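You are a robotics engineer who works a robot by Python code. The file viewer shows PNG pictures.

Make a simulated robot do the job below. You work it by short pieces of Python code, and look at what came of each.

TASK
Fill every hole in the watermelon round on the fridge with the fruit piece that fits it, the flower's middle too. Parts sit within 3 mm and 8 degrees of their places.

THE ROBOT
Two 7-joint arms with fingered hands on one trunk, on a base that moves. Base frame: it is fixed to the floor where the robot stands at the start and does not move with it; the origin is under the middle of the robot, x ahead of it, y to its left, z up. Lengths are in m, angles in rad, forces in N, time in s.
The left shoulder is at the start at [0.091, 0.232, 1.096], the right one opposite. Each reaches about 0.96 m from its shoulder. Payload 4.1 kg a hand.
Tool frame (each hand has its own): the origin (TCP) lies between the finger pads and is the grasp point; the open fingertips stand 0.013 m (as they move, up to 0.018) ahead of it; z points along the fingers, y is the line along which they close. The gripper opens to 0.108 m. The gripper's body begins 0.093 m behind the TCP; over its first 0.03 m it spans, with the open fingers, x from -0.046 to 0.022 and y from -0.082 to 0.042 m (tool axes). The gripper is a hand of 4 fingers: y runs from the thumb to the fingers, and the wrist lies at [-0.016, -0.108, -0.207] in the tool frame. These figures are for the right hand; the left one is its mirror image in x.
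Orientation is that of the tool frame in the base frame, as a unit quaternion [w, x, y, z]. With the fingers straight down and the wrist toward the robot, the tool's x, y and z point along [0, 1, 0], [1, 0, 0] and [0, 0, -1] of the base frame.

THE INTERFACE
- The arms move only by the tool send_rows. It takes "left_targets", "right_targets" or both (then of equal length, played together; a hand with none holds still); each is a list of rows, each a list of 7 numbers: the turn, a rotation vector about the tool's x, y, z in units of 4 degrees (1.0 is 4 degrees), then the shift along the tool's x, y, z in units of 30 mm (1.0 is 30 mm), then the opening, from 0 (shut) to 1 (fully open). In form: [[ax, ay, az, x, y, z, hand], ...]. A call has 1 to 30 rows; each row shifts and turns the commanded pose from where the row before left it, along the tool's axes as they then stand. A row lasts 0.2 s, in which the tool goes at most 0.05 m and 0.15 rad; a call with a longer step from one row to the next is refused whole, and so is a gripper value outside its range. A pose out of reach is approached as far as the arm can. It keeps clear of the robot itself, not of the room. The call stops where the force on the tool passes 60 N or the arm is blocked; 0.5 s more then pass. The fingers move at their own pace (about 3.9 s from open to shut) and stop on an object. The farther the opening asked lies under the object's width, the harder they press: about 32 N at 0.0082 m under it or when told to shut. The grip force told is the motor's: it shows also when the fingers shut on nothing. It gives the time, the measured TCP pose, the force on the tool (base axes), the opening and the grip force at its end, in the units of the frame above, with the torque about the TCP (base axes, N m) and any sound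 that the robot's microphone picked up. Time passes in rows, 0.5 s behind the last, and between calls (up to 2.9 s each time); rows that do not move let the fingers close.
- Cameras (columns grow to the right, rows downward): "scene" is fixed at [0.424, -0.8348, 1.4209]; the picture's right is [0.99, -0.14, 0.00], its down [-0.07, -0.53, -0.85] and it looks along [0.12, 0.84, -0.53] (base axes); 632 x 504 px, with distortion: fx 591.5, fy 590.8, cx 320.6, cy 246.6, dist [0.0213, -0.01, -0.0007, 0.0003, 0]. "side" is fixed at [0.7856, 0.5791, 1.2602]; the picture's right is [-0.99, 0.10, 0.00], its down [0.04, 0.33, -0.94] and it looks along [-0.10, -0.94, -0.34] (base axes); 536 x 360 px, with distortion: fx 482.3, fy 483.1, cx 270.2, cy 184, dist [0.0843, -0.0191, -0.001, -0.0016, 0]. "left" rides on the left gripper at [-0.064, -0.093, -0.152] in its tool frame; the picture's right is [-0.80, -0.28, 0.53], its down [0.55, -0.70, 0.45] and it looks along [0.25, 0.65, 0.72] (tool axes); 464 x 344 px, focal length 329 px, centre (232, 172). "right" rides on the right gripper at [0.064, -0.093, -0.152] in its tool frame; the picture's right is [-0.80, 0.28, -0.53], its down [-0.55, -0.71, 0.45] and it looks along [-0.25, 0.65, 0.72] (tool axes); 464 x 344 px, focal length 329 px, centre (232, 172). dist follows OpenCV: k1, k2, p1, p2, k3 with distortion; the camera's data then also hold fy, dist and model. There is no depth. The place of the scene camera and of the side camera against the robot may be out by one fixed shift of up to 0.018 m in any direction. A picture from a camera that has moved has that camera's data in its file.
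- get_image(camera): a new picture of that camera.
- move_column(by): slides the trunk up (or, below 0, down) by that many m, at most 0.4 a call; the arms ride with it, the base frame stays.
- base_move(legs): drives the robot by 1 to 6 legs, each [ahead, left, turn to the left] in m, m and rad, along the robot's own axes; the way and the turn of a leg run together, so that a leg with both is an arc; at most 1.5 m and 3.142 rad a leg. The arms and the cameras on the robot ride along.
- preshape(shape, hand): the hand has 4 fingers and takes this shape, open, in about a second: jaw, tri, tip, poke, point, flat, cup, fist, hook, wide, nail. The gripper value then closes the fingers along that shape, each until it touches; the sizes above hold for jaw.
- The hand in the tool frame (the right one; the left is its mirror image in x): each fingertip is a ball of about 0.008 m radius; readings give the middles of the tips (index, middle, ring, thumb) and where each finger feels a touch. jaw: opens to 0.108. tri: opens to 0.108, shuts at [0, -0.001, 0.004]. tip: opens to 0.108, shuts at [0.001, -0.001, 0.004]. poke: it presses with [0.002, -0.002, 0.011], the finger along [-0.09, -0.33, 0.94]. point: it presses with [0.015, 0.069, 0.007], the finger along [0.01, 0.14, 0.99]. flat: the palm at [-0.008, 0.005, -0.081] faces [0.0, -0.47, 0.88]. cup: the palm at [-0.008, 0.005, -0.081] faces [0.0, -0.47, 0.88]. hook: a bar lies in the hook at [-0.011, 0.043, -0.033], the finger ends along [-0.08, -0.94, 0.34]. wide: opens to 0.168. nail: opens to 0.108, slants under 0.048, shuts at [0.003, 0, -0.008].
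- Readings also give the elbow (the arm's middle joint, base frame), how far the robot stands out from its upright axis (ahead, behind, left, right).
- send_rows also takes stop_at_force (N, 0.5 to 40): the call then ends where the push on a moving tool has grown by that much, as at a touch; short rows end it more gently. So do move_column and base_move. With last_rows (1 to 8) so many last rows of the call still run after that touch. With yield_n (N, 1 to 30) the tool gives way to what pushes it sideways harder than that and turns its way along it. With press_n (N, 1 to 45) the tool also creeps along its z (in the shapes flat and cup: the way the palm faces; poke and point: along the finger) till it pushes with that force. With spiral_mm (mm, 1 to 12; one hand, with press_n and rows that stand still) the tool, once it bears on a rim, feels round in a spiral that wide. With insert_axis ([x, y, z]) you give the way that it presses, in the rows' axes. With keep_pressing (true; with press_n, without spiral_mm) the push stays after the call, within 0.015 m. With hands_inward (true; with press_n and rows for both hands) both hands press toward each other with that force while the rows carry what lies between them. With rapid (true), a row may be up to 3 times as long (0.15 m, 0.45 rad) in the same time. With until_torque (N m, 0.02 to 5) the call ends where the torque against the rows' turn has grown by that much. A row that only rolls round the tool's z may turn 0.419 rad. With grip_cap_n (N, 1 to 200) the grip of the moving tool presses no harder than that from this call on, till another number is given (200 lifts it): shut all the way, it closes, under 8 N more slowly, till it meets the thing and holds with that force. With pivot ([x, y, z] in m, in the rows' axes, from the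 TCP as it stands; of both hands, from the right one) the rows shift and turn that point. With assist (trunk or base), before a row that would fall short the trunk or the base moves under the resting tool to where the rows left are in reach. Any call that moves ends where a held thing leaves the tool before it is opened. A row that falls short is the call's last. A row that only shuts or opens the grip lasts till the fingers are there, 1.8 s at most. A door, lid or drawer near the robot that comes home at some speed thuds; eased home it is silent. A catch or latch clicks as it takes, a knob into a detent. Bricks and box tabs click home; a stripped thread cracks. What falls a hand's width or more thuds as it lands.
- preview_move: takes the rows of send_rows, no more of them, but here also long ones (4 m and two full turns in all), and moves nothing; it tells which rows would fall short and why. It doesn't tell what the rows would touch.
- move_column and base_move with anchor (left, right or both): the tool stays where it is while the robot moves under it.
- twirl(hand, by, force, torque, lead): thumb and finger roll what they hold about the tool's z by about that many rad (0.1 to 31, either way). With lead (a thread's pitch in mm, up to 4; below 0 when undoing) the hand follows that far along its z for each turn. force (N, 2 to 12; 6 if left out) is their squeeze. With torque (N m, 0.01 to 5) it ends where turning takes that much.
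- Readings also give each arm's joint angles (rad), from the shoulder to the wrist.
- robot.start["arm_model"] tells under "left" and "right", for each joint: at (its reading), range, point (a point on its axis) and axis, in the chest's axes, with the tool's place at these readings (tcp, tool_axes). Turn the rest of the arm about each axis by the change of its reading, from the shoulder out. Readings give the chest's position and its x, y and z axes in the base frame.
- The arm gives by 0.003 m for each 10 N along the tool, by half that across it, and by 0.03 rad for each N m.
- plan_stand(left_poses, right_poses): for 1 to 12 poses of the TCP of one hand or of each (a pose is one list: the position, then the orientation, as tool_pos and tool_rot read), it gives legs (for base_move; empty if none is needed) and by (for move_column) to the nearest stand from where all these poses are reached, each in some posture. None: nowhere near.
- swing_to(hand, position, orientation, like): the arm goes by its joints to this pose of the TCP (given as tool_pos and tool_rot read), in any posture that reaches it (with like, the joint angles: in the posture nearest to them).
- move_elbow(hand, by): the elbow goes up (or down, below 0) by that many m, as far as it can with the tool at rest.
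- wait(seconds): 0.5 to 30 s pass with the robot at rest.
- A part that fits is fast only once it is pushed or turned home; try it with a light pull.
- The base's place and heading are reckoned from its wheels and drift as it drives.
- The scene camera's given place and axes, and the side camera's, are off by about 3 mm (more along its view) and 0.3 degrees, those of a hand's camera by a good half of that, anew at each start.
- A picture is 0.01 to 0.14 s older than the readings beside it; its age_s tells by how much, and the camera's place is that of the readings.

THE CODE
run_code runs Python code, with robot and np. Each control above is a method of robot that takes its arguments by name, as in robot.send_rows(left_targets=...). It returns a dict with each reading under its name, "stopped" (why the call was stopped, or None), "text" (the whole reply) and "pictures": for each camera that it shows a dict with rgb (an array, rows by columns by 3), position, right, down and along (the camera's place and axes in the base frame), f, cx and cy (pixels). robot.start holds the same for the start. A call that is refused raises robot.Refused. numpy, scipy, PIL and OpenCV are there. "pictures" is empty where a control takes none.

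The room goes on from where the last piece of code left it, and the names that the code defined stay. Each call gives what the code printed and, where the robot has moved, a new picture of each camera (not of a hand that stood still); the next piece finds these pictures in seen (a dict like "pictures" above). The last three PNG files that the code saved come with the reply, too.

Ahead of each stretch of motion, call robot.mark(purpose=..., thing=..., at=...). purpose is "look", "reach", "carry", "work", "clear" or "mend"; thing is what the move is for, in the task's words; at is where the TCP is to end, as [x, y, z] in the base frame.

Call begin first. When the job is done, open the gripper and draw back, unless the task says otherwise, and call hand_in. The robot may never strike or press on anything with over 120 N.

Request:
begin()

```text
The code runs in /workdir/runs/start0.
t: 0.0
left_tool_pos: [0.6929, -0.0741, 1.1933]
left_tool_rot: [-0.001, 0.706, 0.708, 0.0]
left_force: [0.1, 0.6, -0.2]
left_moment: [-0.01, 0.01, -0.01]
left_grip_width: 0.1076
left_grip_force: 0.1
left_shape: jaw
left_fingertips: [[-0.0094, 0.0612, 0.004], [0.0098, 0.0607, 0.004], [0.0284, 0.0609, 0.0], [0.0073, -0.0608, 0.0015]]
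left_joint angles: [1.758, 0.286, -0.684, 1.295, 0.895, -1.958, 1.08]
left_elbow: [0.4623, 0.1785, 1.1803]
right_tool_pos: [0.3864, -0.4092, 1.1301]
right_tool_rot: [-0.001, 0.707, 0.707, 0.001]
right_force: [0.2, -0.9, -0.2]
right_moment: [0.01, -0.02, 0.0]
right_grip_width: 0.1082
right_grip_force: 0.1
right_shape: jaw
right_fingertips: [[0.0088, 0.0612, 0.0039], [-0.0099, 0.0613, 0.0044], [-0.0284, 0.0621, 0.0003], [-0.0065, -0.0609, 0.0024]]
right_joint angles: [0.049, 1.682, 0.805, 2.007, -1.408, 1.716, -2.611]
right_elbow: [0.095, -0.6166, 1.1398]
trunk travel left (down, up): [-0.578, 0.362]
robot x, y, heading: [0.0005, 0.0005, 0.004]
stands out: [0.774, 0.289, 0.305, 0.691]
chest position: [0.0033, -0.0029, 1.0714]
chest axes: [[1.0, 0.0, -0.0034], [0.0, 1.0, 0.0023], [0.0034, -0.0023, 1.0]]
at 0 s; pictures: scene, right, left, side
```

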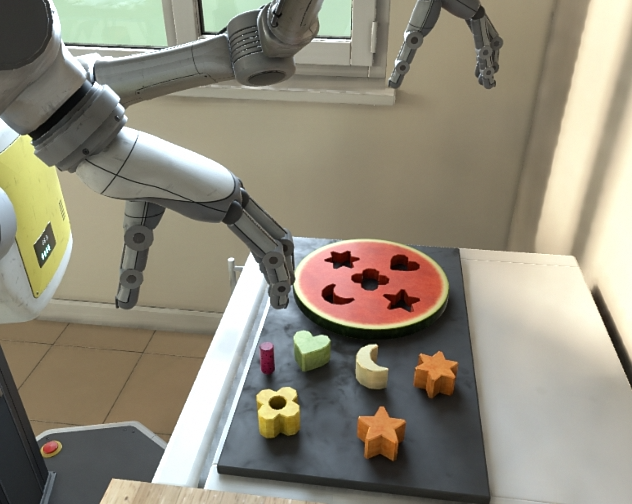

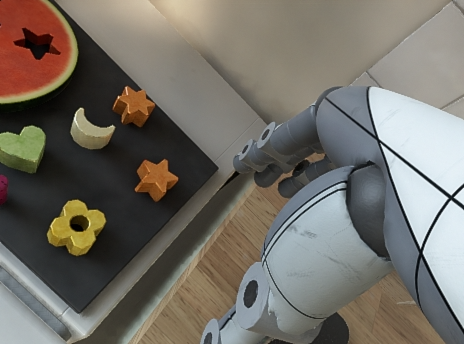

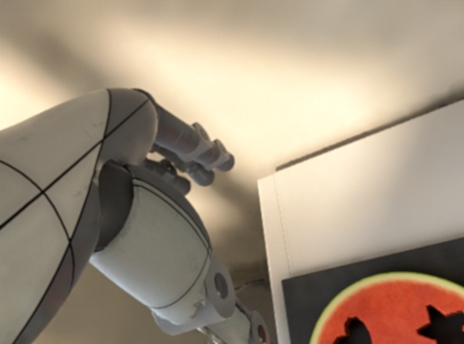

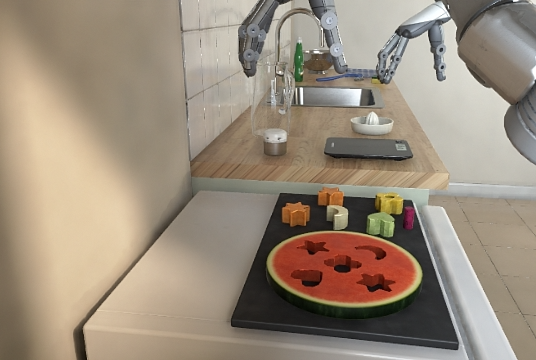

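```python
import cv2, json
from PIL import Image
s=robot.start
print(s.keys())
print(s['text'] if 'text' in s else '')
for k,p in s['pictures'].items():
    print(k,{a:(b if a!='rgb' else b.shape) for a,b in p.items()})
print(s['arm_model'])
def crop(p,box,sc,name):
    im=p['rgb'] if isinstance(p,dict) else p
    x0,y0,x1,y1=box
    c=cv2.resize(im[y0:y1,x0:x1],None,fx=sc,fy=sc,interpolation=cv2.INTER_CUBIC)
    Image.fromarray(c).save(name)
P0=s['pictures']
crop(P0['scene'],(230,220,490,490),4,'a.png')
crop(P0['side'],(240,170,460,340),5,'b.png')
crop(P0['right'],(0,0,240,300),4,'c.png')
```

```text
dict_keys(['stopped', 'text', 't', 'left_tool_pos', 'left_tool_rot', 'left_force', 'left_moment', 'left_grip_width', 'left_grip_force', 'left_shape', 'left_fingertips', 'left_joint angles', 'left_elbow', 'right_tool_pos', 'right_tool_rot', 'right_force', 'right_moment', 'right_grip_width', 'right_grip_force', 'right_shape', 'right_fingertips', 'right_joint angles', 'right_elbow', 'trunk travel left (down, up)', 'robot x, y, heading', 'stands out', 'chest position', 'chest axes', 'pictures', 'arm_model'])
t: 0.0
left_tool_pos: [0.6929, -0.0741, 1.1933]
left_tool_rot: [-0.001, 0.706, 0.708, 0.0]
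left_force: [0.1, 0.6, -0.2]
left_moment: [-0.01, 0.01, -0.01]
left_grip_width: 0.1076
left_grip_force: 0.1
left_shape: jaw
left_fingertips: [[-0.0094, 0.0612, 0.004], [0.0098, 0.0607, 0.004], [0.0284, 0.0609, 0.0], [0.0073, -0.0608, 0.0015]]
left_joint angles: [1.758, 0.286, -0.684, 1.295, 0.895, -1.958, 1.08]
left_elbow: [0.4623, 0.1785, 1.1803]
right_tool_pos: [0.3864, -0.4092, 1.1301]
right_tool_rot: [-0.001, 0.707, 0.707, 0.001]
right_force: [0.2, -0.9, -0.2]
right_moment: [0.01, -0.02, 0.0]
right_grip_width: 0.1082
right_grip_force: 0.1
right_shape: jaw
right_fingertips: [[0.0088, 0.0612, 0.0039], [-0.0099, 0.0613, 0.0044], [-0.0284, 0.0621, 0.0003], [-0.0065, -0.0609, 0.0024]]
right_joint angles: [0.049, 1.682, 0.805, 2.007, -1.408, 1.716, -2.611]
right_elbow: [0.095, -0.6166, 1.1398]
trunk travel left (down, up): [-0.578, 0.362]
robot x, y, heading: [0.0005, 0.0005, 0.004]
stands out: [0.774, 0.289, 0.305, 0.691]
chest position: [0.0033, -0.0029, 1.0714]
chest axes: [[1.0, 0.0, -0.0034], [0.0, 1.0, 0.0023], [0.0034, -0.0023, 1.0]]
scene {'position': array([ 0.424 , -0.8348,  1.4209]), 'right': array([ 0.9907, -0.1363,  0.    ]), 'down': array([-0.0724, -0.5265, -0.8471]), 'along': array([ 0.1154,  0.8392, -0.5315]), 'f': 591.5, 'cx': 320.6, 'cy': 246.6, 'fy': 590.8, 'dist': array([ 0.0213, -0.01  , -0.0007,  0.0003,  0.    ]), 'model': 'radial', 'age_s': 0.101, 'rgb': (504, 632, 3)}
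right {'position': array([ 0.2936, -0.3442,  1.2826]), 'right': array([ 0.2842, -0.7978,  0.5317]), 'down': array([-0.7056, -0.5494, -0.4474]), 'along': array([ 0.6491, -0.2479, -0.7192]), 'f': 328.8, 'cx': 232.0, 'cy': 172.0, 'age_s': 0.015, 'rgb': (344, 464, 3)}
left {'position': array([ 0.6007, -0.138 ,  1.3451]), 'right': array([-0.2839, -0.7971, -0.533 ]), 'down': array([-0.7055,  0.5501, -0.4468]), 'along': array([ 0.6494,  0.2492, -0.7185]), 'f': 328.8, 'cx': 232.0, 'cy': 172.0, 'age_s': 0.043, 'rgb': (344, 464, 3)}
side {'position': array([0.7856, 0.5791, 1.2602]), 'right': array([-0.9945,  0.1045,  0.    ]), 'down': array([ 0.0351,  0.3341, -0.9419]), 'along': array([-0.0984, -0.9367, -0.336 ]), 'f': 482.3, 'cx': 270.2, 'cy': 184.0, 'fy': 483.1, 'dist': array([ 0.0843, -0.0191, -0.001 , -0.0016,  0.    ]), 'model': 'radial', 'age_s': 0.071, 'rgb': (360, 536, 3)}
{'left': {'at': [1.7579, 0.28658, -0.68434, 1.29556, 0.895, -1.95843, 1.08001], 'range': [[-1.15192, 2.96706], [-0.40143, 2.56563], [-2.56563, 2.56563], [0.03491, 2.51327], [-2.86234, 2.86234], [-2.00713, 2.00713], [-3.00197, 3.00197]], 'point': [[0.0663, 0.1682, 0.0001], [0.0876, 0.2342, 0.0247], [0.2004, 0.2265, 0.0451], [0.4587, 0.1823, 0.1096], [0.5023, 0.1013, 0.1704], [0.5746, -0.0506, 0.3327], [0.6079, -0.0507, 0.289]], 'axis': [[0.001, -0.956, -0.2933], [-0.1893, -0.2882, 0.9387], [-0.9819, 0.0673, -0.1773], [0.1103, -0.5579, -0.8225], [-0.1184, 0.8143, -0.5682], [-0.701, -0.4739, -0.533], [-0.6063, 0.0025, 0.7952]], 'slides': [False, False, False, False, False, False, False], 'tcp': [0.684, -0.0674, 0.1264], 'tool_axes': [[-0.0009, 1.0, -0.0038], [1.0, 0.0009, 0.0056], [0.0056, -0.0038, -1.0]]}, 'right': {'at': [0.04817, 1.6818, 0.80425, 2.00765, -1.40935, 1.71583, -2.61101], 'range': [[-1.15192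, 2.96706], [-0.40143, 2.56563], [-2.56563, 2.56563], [0.03491, 2.51327], [-2.86234, 2.86234], [-2.00713, 2.00713], [-3.00197, 3.00197]], 'point': [[0.0663, -0.1632, 0.0009], [0.0674, -0.2367, 0.0011], [0.0683, -0.3508, 0.0141], [0.0914, -0.6143, 0.0682], [0.1628, -0.5883, 0.148], [0.2691, -0.4192, 0.2695], [0.3025, -0.4193, 0.2257]], 'axis': [[-0.001, -0.9546, 0.2978], [-0.9987, -0.0144, -0.0495], [0.0087, -0.9935, 0.1134], [-0.7546, 0.0679, 0.6527], [0.5908, 0.5031, 0.6307], [-0.4031, 0.8613, -0.3094], [0.6061, -0.002, -0.7954]], 'slides': [False, False, False, False, False, False, False], 'tcp': [0.3785, -0.4036, 0.063], 'tool_axes': [[-0.0007, 1.0, -0.0031], [1.0, 0.0007, 0.0054], [0.0054, -0.0031, -1.0]]}}
at 0 s; pictures: a.png, b.png, c.png
```

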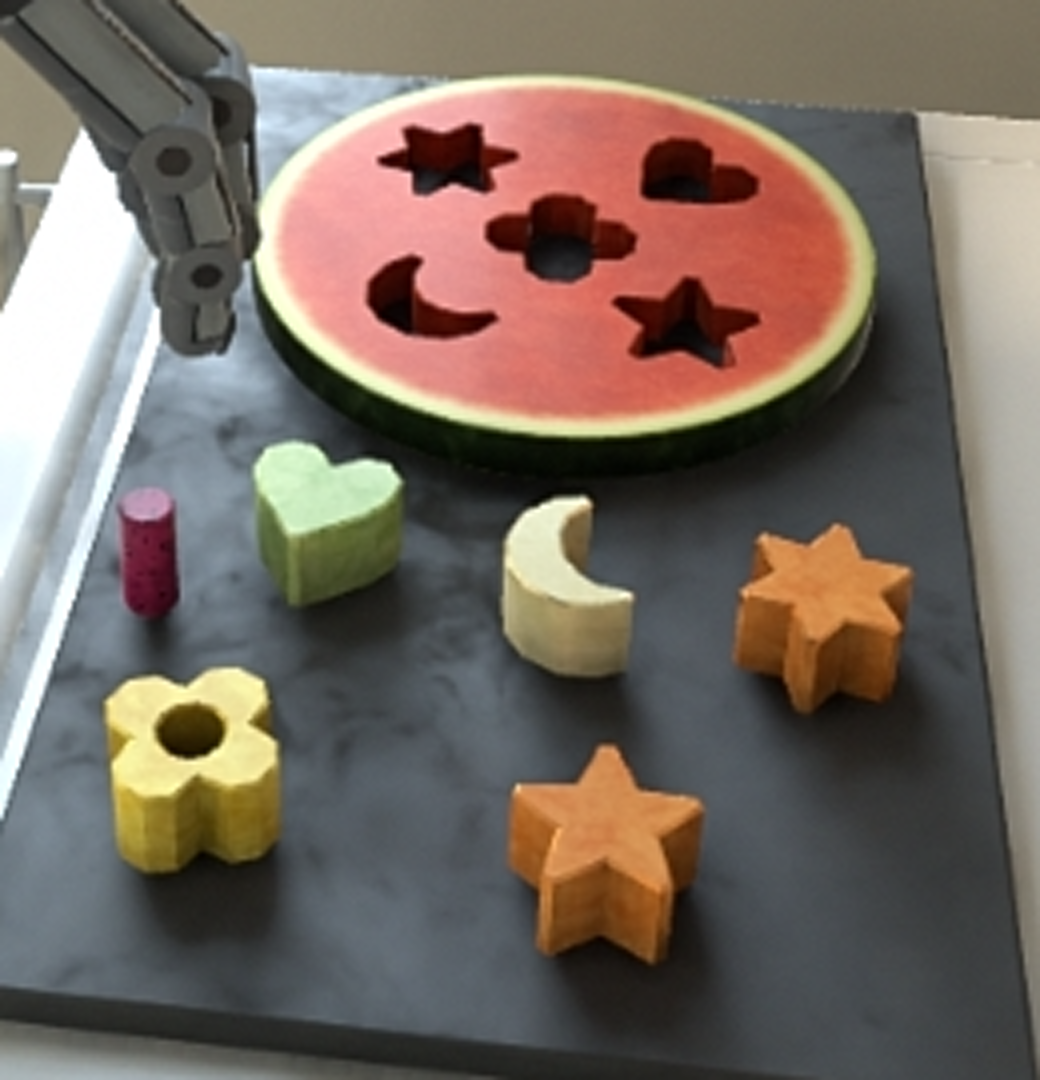

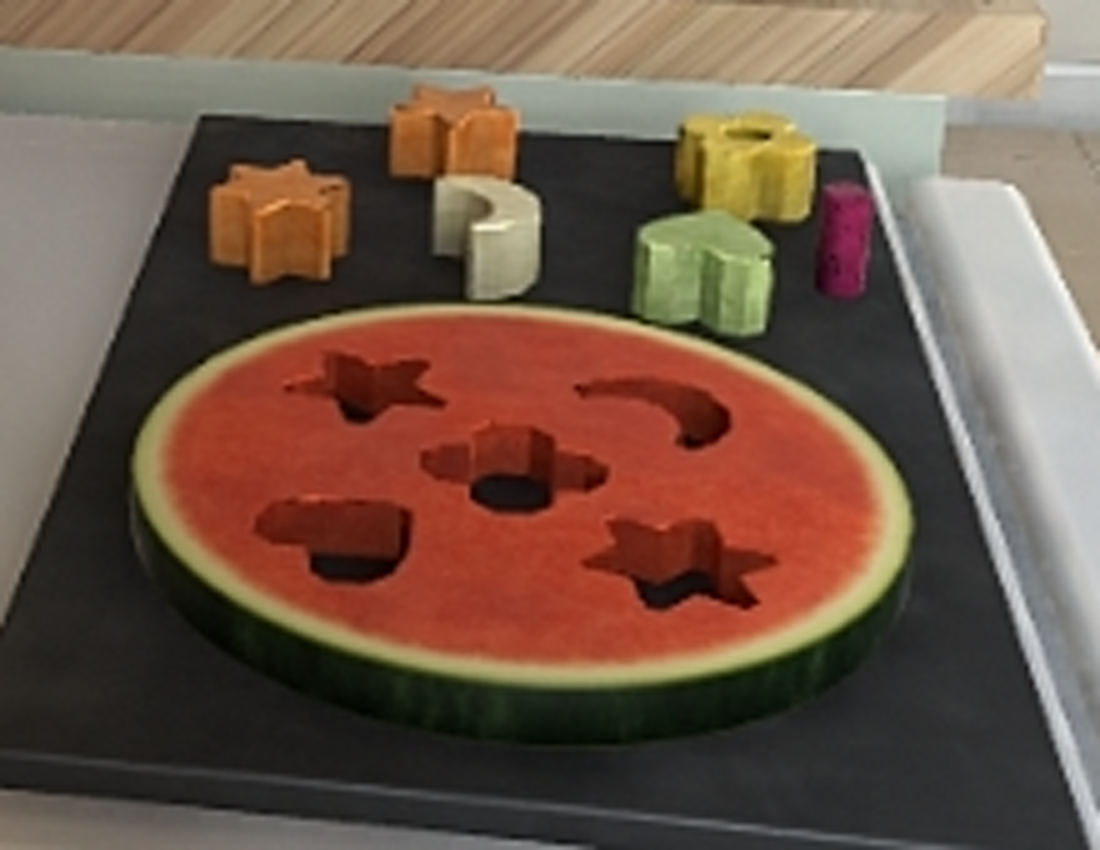

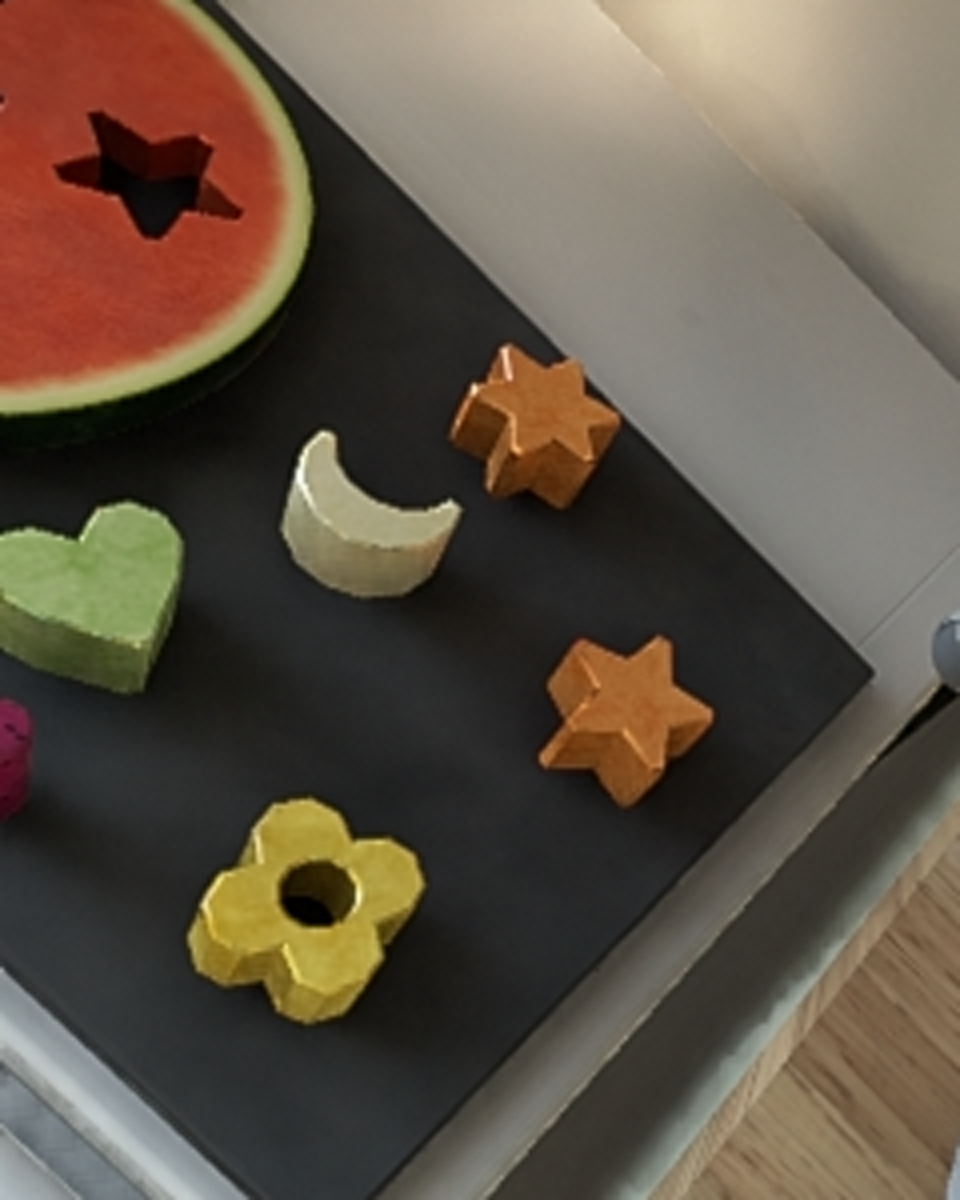

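```python
import time
from scipy.spatial.transform import Rotation as Rot
from scipy.optimize import least_squares
def avg(cam,n=6):
    ps=[robot.get_image(camera=cam) for i in range(n)]
    p=dict(ps[-1]['pictures'][cam])
    p['rgb']=np.clip(np.mean([q['pictures'][cam]['rgb'].astype(float) for q in ps],0)+.5,0,255).astype(np.uint8)
    p['t']=ps[-1].get('t')
    return p
t0=time.time()
A={c:avg(c,5) for c in ['scene','side','right','left']}
print(time.time()-t0, [A[c]['t'] for c in A])
for c in A: print(c,np.std(A[c]['rgb'].astype(float)-P0[c]['rgb']), A[c]['position'])
def Rm(p): return np.array([p['right'],p['down'],p['along']])
def proj(p,X):
    X=np.atleast_2d(X); c=(X-p['position'])@Rm(p).T
    x=c[:,0]/c[:,2]; y=c[:,1]/c[:,2]
    if 'dist' in p:
        k1,k2,p1,p2,k3=p['dist']; r2=x*x+y*y; k=1+k1*r2+k2*r2**2+k3*r2**3
        x,y=x*k+2*p1*x*y+p2*(r2+2*x*x), y*k+p1*(r2+2*y*y)+2*p2*x*y
    return np.c_[p['f']*x+p['cx'],p.get('fy',p['f'])*y+p['cy']]
def ray(p,uv):
    uv=np.atleast_2d(np.array(uv,float))
    K=np.array([[p['f'],0,p['cx']],[0,p.get('fy',p['f']),p['cy']],[0,0,1]])
    n=cv2.undistortPoints(uv.reshape(-1,1,2),K,np.array(p.get('dist',np.zeros(5)),float)).reshape(-1,2)
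    d=np.c_[n,np.ones(len(n))]@Rm(p)
    return d/np.linalg.norm(d,axis=1)[:,None]
def onz(p,uv,z):
    d=ray(p,uv); t=(z-p['position'][2])/d[:,2]
    return p['position']+d*t[:,None]
def tri(obs):
    M=np.zeros((3,3));b=np.zeros(3)
    for p,uv in obs:
        d=ray(p,uv)[0];Q=np.eye(3)-np.outer(d,d);M+=Q;b+=Q@p['position']
    X=np.linalg.solve(M,b)
    return X,[np.round(proj(p,X)[0]-uv,1) for p,uv in obs]
def gcrop(p,box,sc,name,step=10,pts=None):
    im=p['rgb']; x0,y0,x1,y1=box
    c=cv2.resize(im[y0:y1,x0:x1],None,fx=sc,fy=sc,interpolation=cv2.INTER_CUBIC).copy()
    if pts is not None:
        for u,v in pts: cv2.circle(c,(int((u-x0+.5)*sc),int((v-y0+.5)*sc)),2,(0,255,255),-1)
    Image.fromarray(c).save(name)
gcrop(A['scene'],(290,230,460,345),7,'a.png')
gcrop(A['scene'],(245,320,470,470),6,'b.png')
gcrop(A['left'],(270,230,464,344),6,'c.png')
```

```text
8.970372915267944 [None, None, None, None]
scene 0.9265471792083528 [ 0.424  -0.8348  1.4209]
side 1.8517586020627521 [0.7856 0.5791 1.2602]
right 1.8357938543195038 [ 0.2936 -0.3442  1.2826]
left 3.292133879693752 [ 0.6007 -0.138   1.3451]
at 0 s; pictures: a.png, b.png, c.png
```

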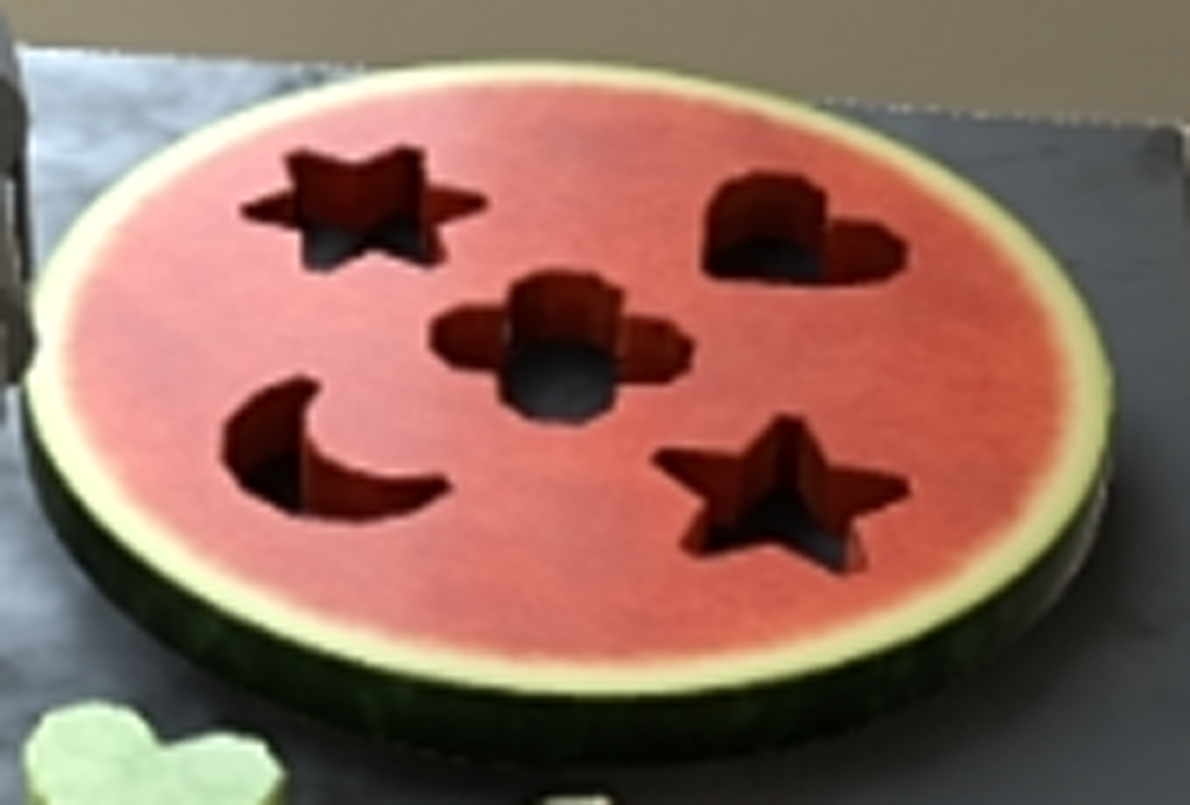

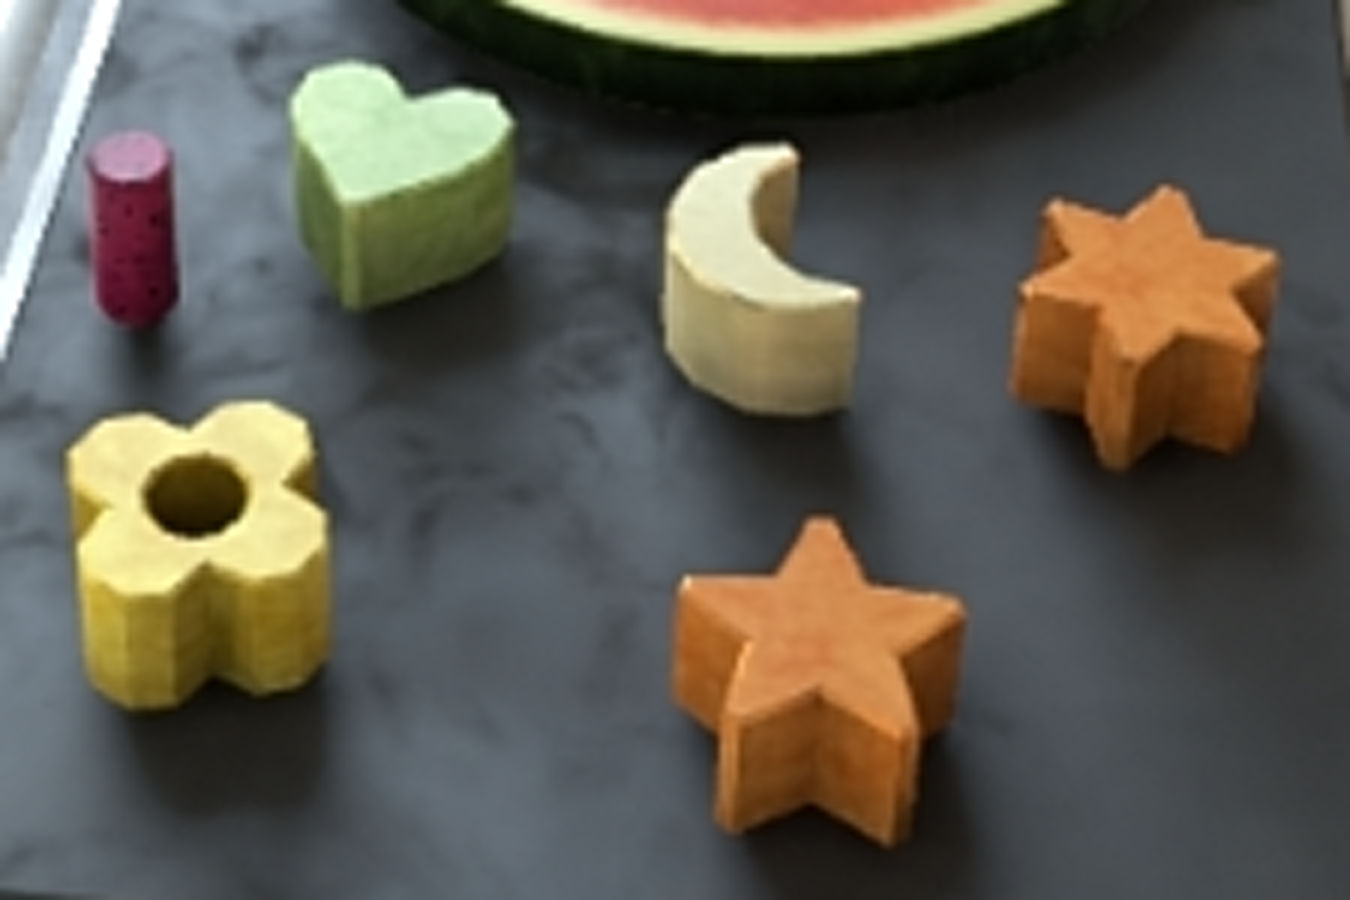

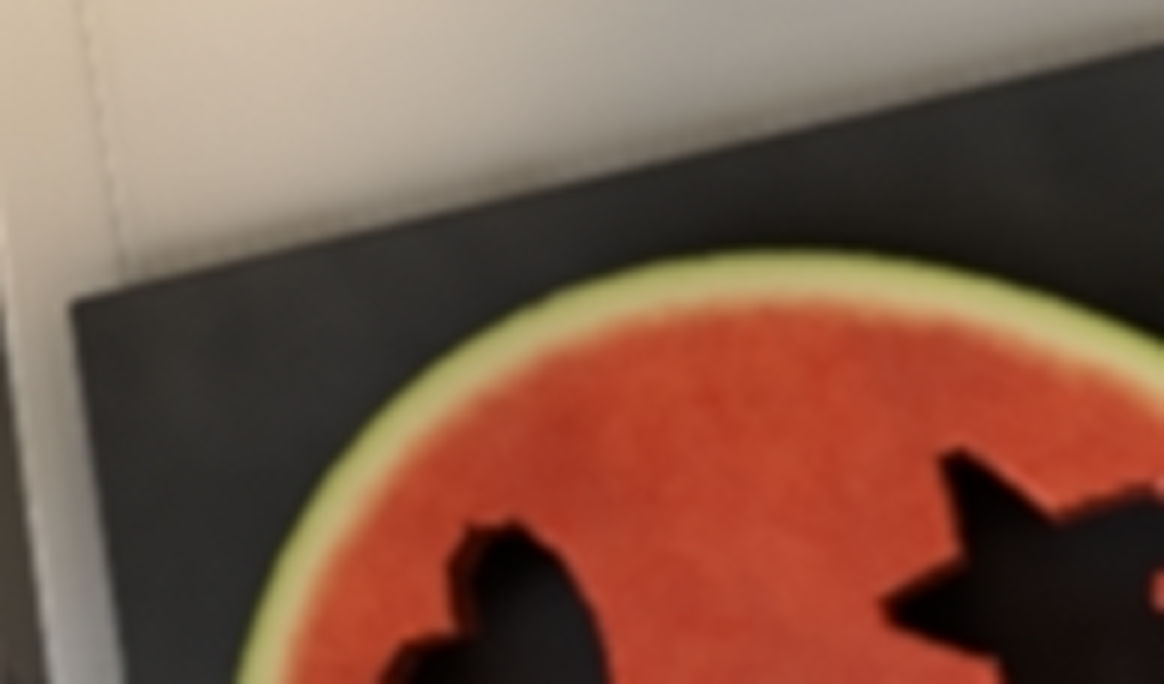

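```python
gcrop(A['right'],(0,0,180,160),7,'a.png')
gcrop(A['right'],(30,140,230,320),6,'b.png')
gcrop(A['side'],(225,180,465,355),6,'c.png')
```

```text
at 0 s; pictures: a.png, b.png, c.png
```

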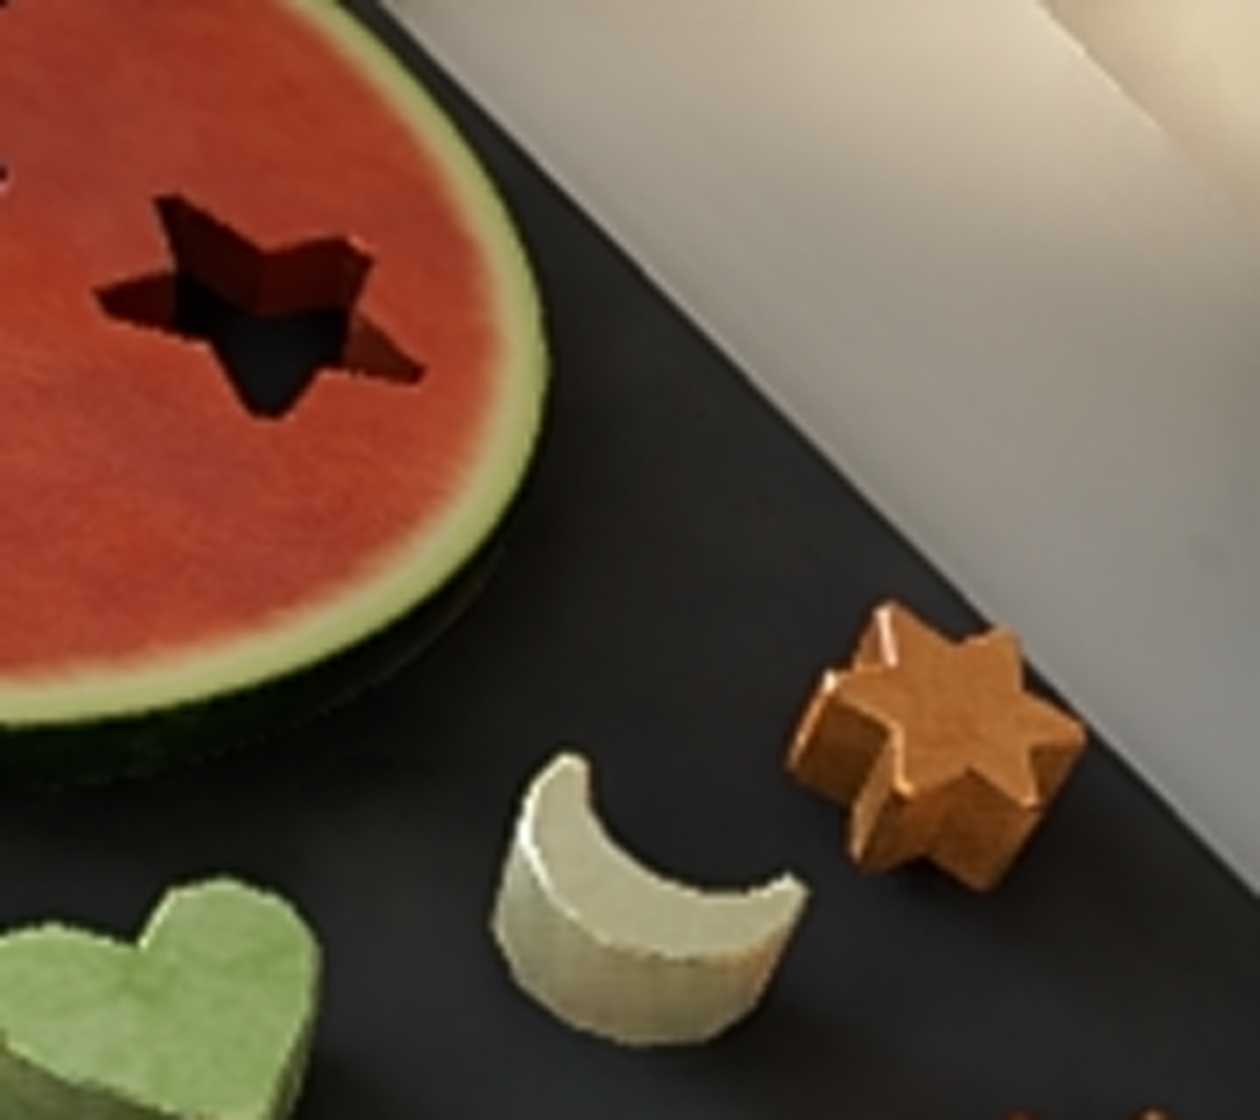

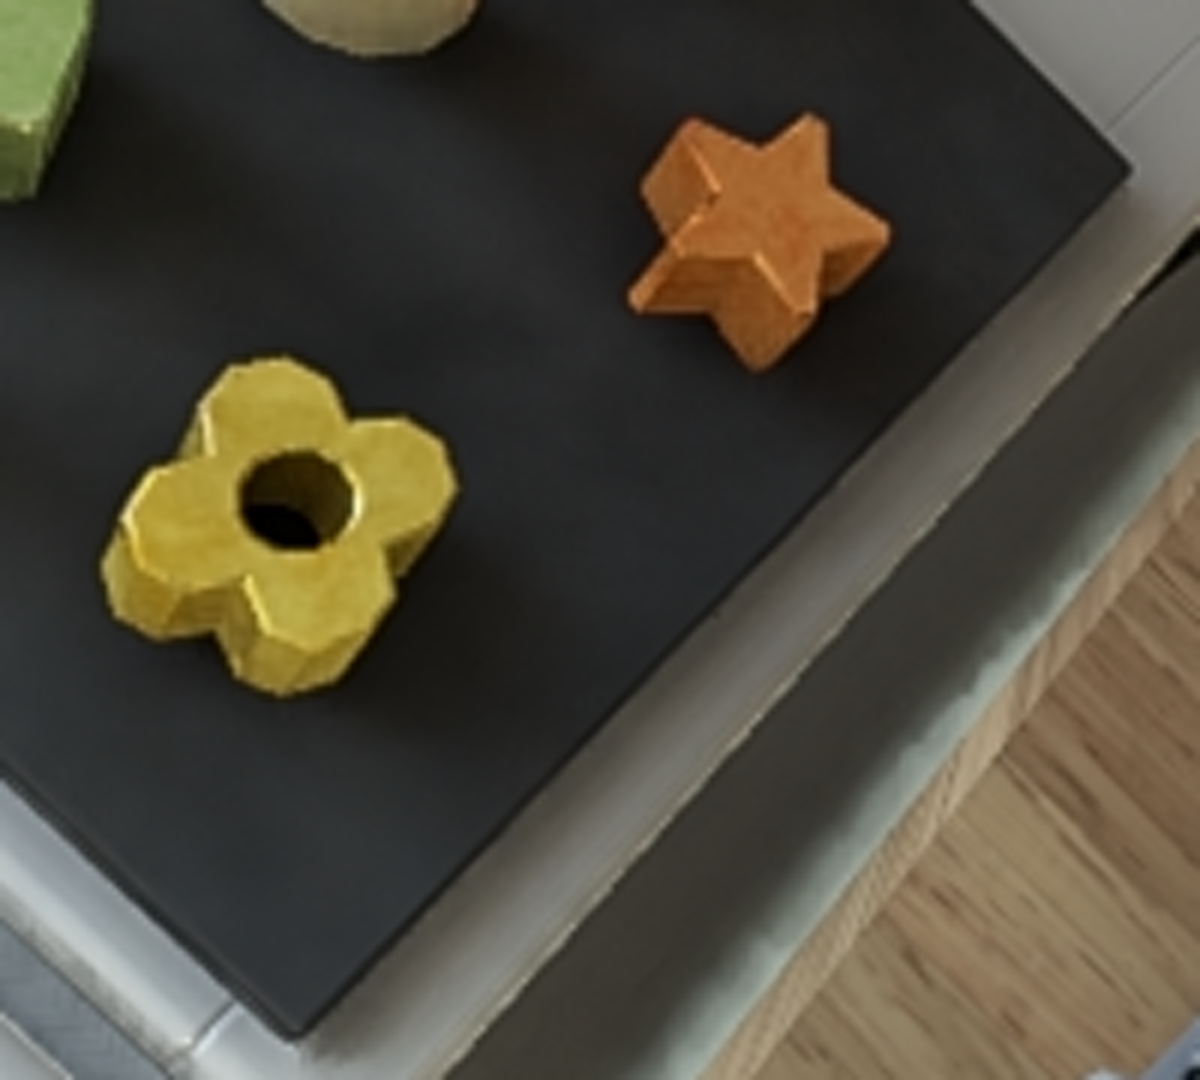

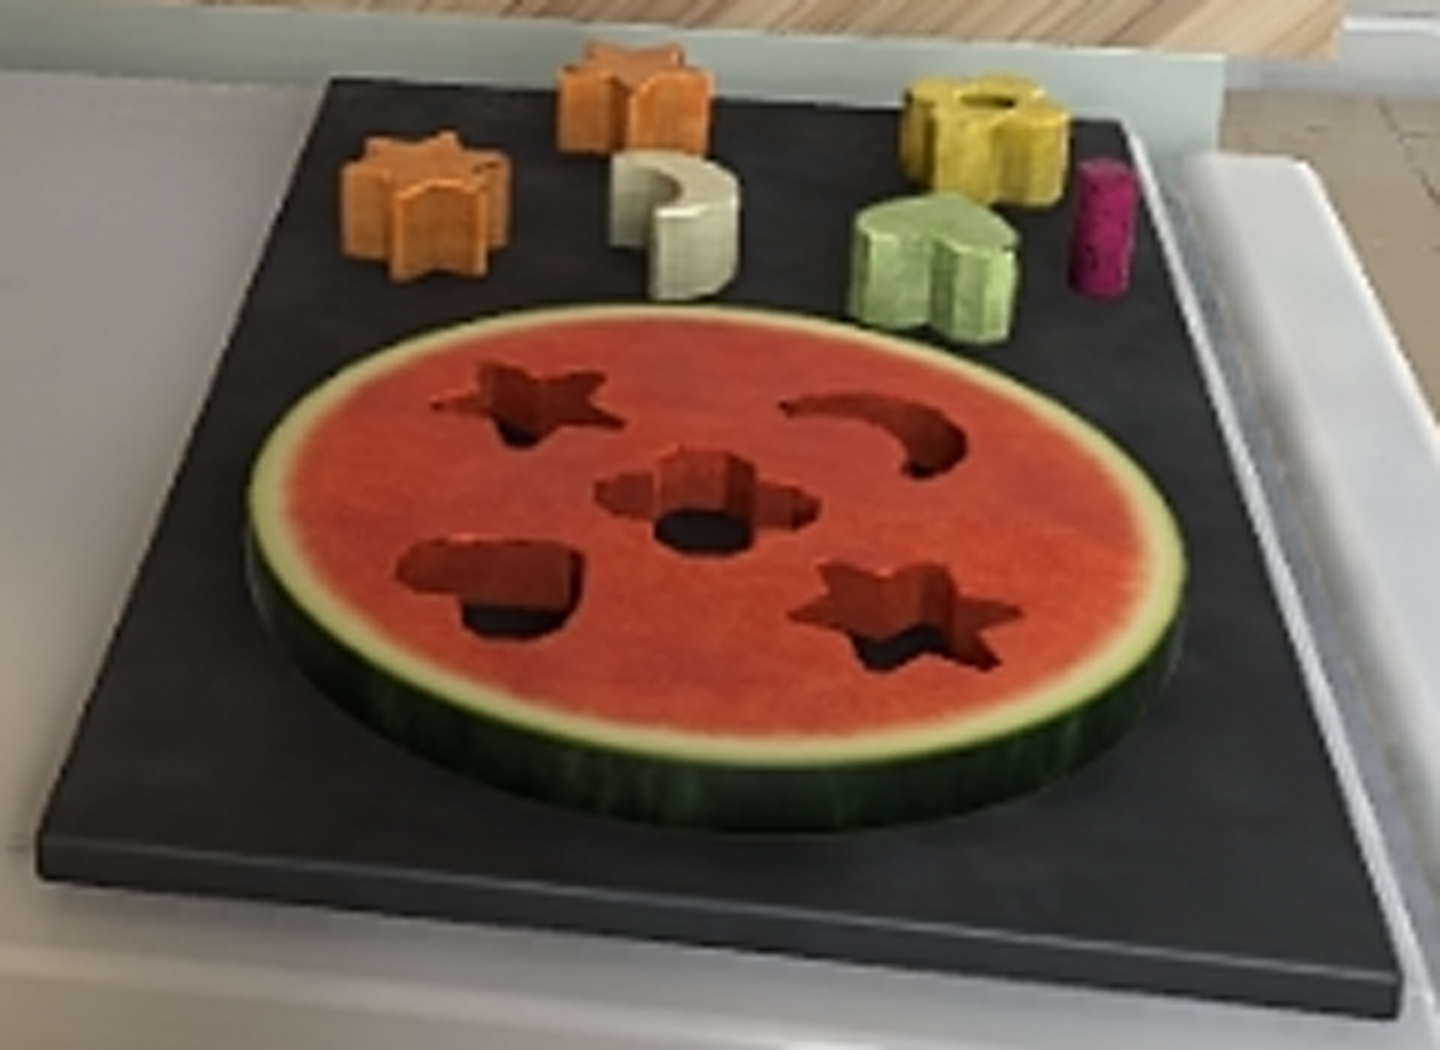

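```python
def cv_(o,sc): return lambda u,v:(o[0]+(u+.5)/sc-.5,o[1]+(v+.5)/sc-.5)
sa=cv_((290,230),7); sb=cv_((245,320),6); lf=cv_((270,230),6); ra=cv_((0,0),7); rb=cv_((30,140),6); sd=cv_((225,180),6)
pts=[ # plane, obs
('m',dict(scene=sa(790,417),right=ra(167,198),side=sd(520,445),left=lf(882,605))),
('m',dict(scene=sa(908,485),right=ra(360,248),side=sd(432,403),left=lf(952,455))),
('m',dict(scene=sa(855,570),right=ra(424,375),side=sd(490,365))),
('m',dict(scene=sa(692,552),right=ra(268,415),side=sd(600,372))),
('m',dict(scene=sa(655,455),right=ra(98,300),side=sd(625,425))),
('m',dict(scene=sa(828,222),side=sd(460,597),left=lf(462,636))),
('m',dict(scene=sa(705,272),side=sd(580,545))),
('b',dict(scene=sa(1185,128),side=sd(38,835),left=lf(72,302))),
('b',dict(side=sd(332,80),right=rb(1130,168))),
('b',dict(side=sd(1120,120),right=rb(295,1030))),
('p',dict(scene=sb(820,518),right=rb(692,122))),
('p',dict(scene=sb(962,603),right=rb(815,117))),
('p',dict(scene=sb(905,738),right=rb(888,232))),
('p',dict(scene=sb(728,722),right=rb(808,312))),
('p',dict(scene=sb(682,582),right=rb(672,248))),
('p',dict(scene=sb(1170,187),right=ra(888,603))),
('p',dict(scene=sb(1276,255),right=ra(1008,630))),
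('p',dict(scene=sb(1255,347),right=ra(1085,735))),
('p',dict(scene=sb(1125,360),right=ra(1032,803))),
('p',dict(scene=sb(1025,290),right=ra(905,792))),
('p',dict(scene=sb(1052,203),right=ra(830,680))),
('p',dict(scene=sb(196,494),right=rb(298,499),side=sd(989,100))),
('p',dict(scene=sb(410,98),right=ra(140,948))),
('p',dict(scene=sb(792,148),right=ra(568,756))),
('p',dict(scene=sb(855,293),right=ra(798,882))),
]
for pl,o in pts: print(pl,*[np.round(x,4) for x in tri([(A[c],o[c]) for c in o])[:1]])
cams=['scene','side','right','left']
def adj(p,d):
    q=dict(p); R=Rot.from_rotvec(d[3:]).as_matrix()
    q['position']=p['position']+d[:3]
    for k in('right','down','along'): q[k]=R@p[k]
    return q
X0=np.array([tri([(A[c],o[c]) for c in o])[0] for pl,o in pts])
def res(x):
    d=x[:24].reshape(4,6); z=dict(zip('mbp',x[24:27])); xy=x[27:].reshape(-1,2)
    C={c:adj(A[c],d[i]) for i,c in enumerate(cams)}
    r=[]
    for (pl,o),q in zip(pts,xy):
        for c in o: r+=list((proj(C[c],[q[0],q[1],z[pl]])[0]-o[c])/.5)
    r+=list(d[0,:3]/.011)+list(d[1,:3]/.011)+list(d[2:,:3].ravel()/.0015)+list(d[:2,3:].ravel()/.004)+list(d[2:,3:].ravel()/.0025)
    return np.array(r)
sol=least_squares(res,np.r_[np.zeros(24),.9,.88,.9,X0[:,:2].ravel()],x_scale=.01)
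print(sol.cost,np.round(sol.x[:24].reshape(4,6),4),sol.x[24:27])
cov=np.linalg.inv(sol.jac.T@sol.jac); print(np.sqrt(np.diag(cov))[24:31])
C={c:adj(A[c],sol.x[:24].reshape(4,6)[i]) for i,c in enumerate(cams)}
zm,zb,zp=sol.x[24:27]
def top(p,z,x0,x1,y0,y1,res=.0003):
    xs=np.arange(x0,x1,res); ys=np.arange(y1,y0,-res)
    XX,YY=np.meshgrid(xs,ys)
    uv=proj(p,np.c_[XX.ravel(),YY.ravel(),np.full(XX.size,z)]).astype(np.float32)
    return cv2.remap(p['rgb'],uv[:,0].reshape(XX.shape),uv[:,1].reshape(XX.shape),cv2.INTER_CUBIC)
print(np.round(sol.x[27:].reshape(-1,2),4))
```

```text
m [ 0.6509 -0.1158  0.8846]
m [ 0.6698 -0.1431  0.8843]
m [ 0.6477 -0.1728  0.8842]
m [ 0.6161 -0.1621  0.8847]
m [ 0.6161 -0.128   0.8851]
m [ 0.6782 -0.0415  0.8832]
m [ 0.6406 -0.0678  0.8841]
b [0.7861 0.015  0.8642]
b [ 0.6556 -0.4594  0.8669]
b [ 0.3712 -0.3829  0.867 ]
p [ 0.5662 -0.3537  0.8909]
p [ 0.5887 -0.3773  0.8895]
p [ 0.5707 -0.4067  0.8897]
p [ 0.5391 -0.3993  0.8901]
p [ 0.5361 -0.3652  0.8891]
p [ 0.6635 -0.2696  0.8912]
p [ 0.6802 -0.2918  0.8893]
p [ 0.6663 -0.3188  0.8902]
p [ 0.6387 -0.319   0.891 ]
p [ 0.6229 -0.2968  0.8904]
p [ 0.6362 -0.2712  0.8907]
p [ 0.442  -0.333   0.8951]
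p [ 0.5008 -0.2186  0.8903]
p [ 0.5839 -0.2445  0.8888]
p [ 0.5874 -0.2922  0.89  ]
29.730955440877636 [[ 0.0084  0.0089  0.0059 -0.0052 -0.0007  0.0057]
 [ 0.0119  0.0151  0.0029 -0.0002 -0.0023 -0.002 ]
 [ 0.0005  0.0002 -0.0011  0.0007  0.0012 -0.0008]
 [-0.0009 -0.0006  0.0009 -0.0002  0.0006 -0.0007]] [0.88269497 0.86153614 0.89435266]
[0.00310486 0.00324249 0.00305919 0.00181723 0.0015901  0.00189564
 0.00152662]
[[ 0.655  -0.1132]
 [ 0.6735 -0.1407]
 [ 0.6539 -0.1682]
 [ 0.622  -0.1572]
 [ 0.622  -0.1225]
 [ 0.6823 -0.0381]
 [ 0.6485 -0.0573]
 [ 0.7918  0.0202]
 [ 0.6621 -0.4617]
 [ 0.3728 -0.3835]
 [ 0.568  -0.3513]
 [ 0.5899 -0.3752]
 [ 0.5721 -0.4043]
 [ 0.5407 -0.3968]
 [ 0.5376 -0.3633]
 [ 0.6648 -0.2677]
 [ 0.6805 -0.2906]
 [ 0.6672 -0.317 ]
 [ 0.6401 -0.3169]
 [ 0.6242 -0.2951]
 [ 0.6375 -0.2695]
 [ 0.4464 -0.3294]
 [ 0.5024 -0.2178]
 [ 0.5845 -0.244 ]
 [ 0.5887 -0.2907]]
at 0 s; pictures: none, as the robot has not moved
```

```python
Image.fromarray(np.hstack([top(C[c],zm,.48,.74,-.21,.05,.00033) for c in ['scene','side']])).save('a.png')
Image.fromarray(top(C['scene'],zp,.39,.71,-.44,-.17,.00027)).save('b.png')
Image.fromarray(top(C['right'],zp,.39,.71,-.44,-.17,.00027)).save('c.png')
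```

```text
at 0 s; pictures: a.png, b.png, c.png
```

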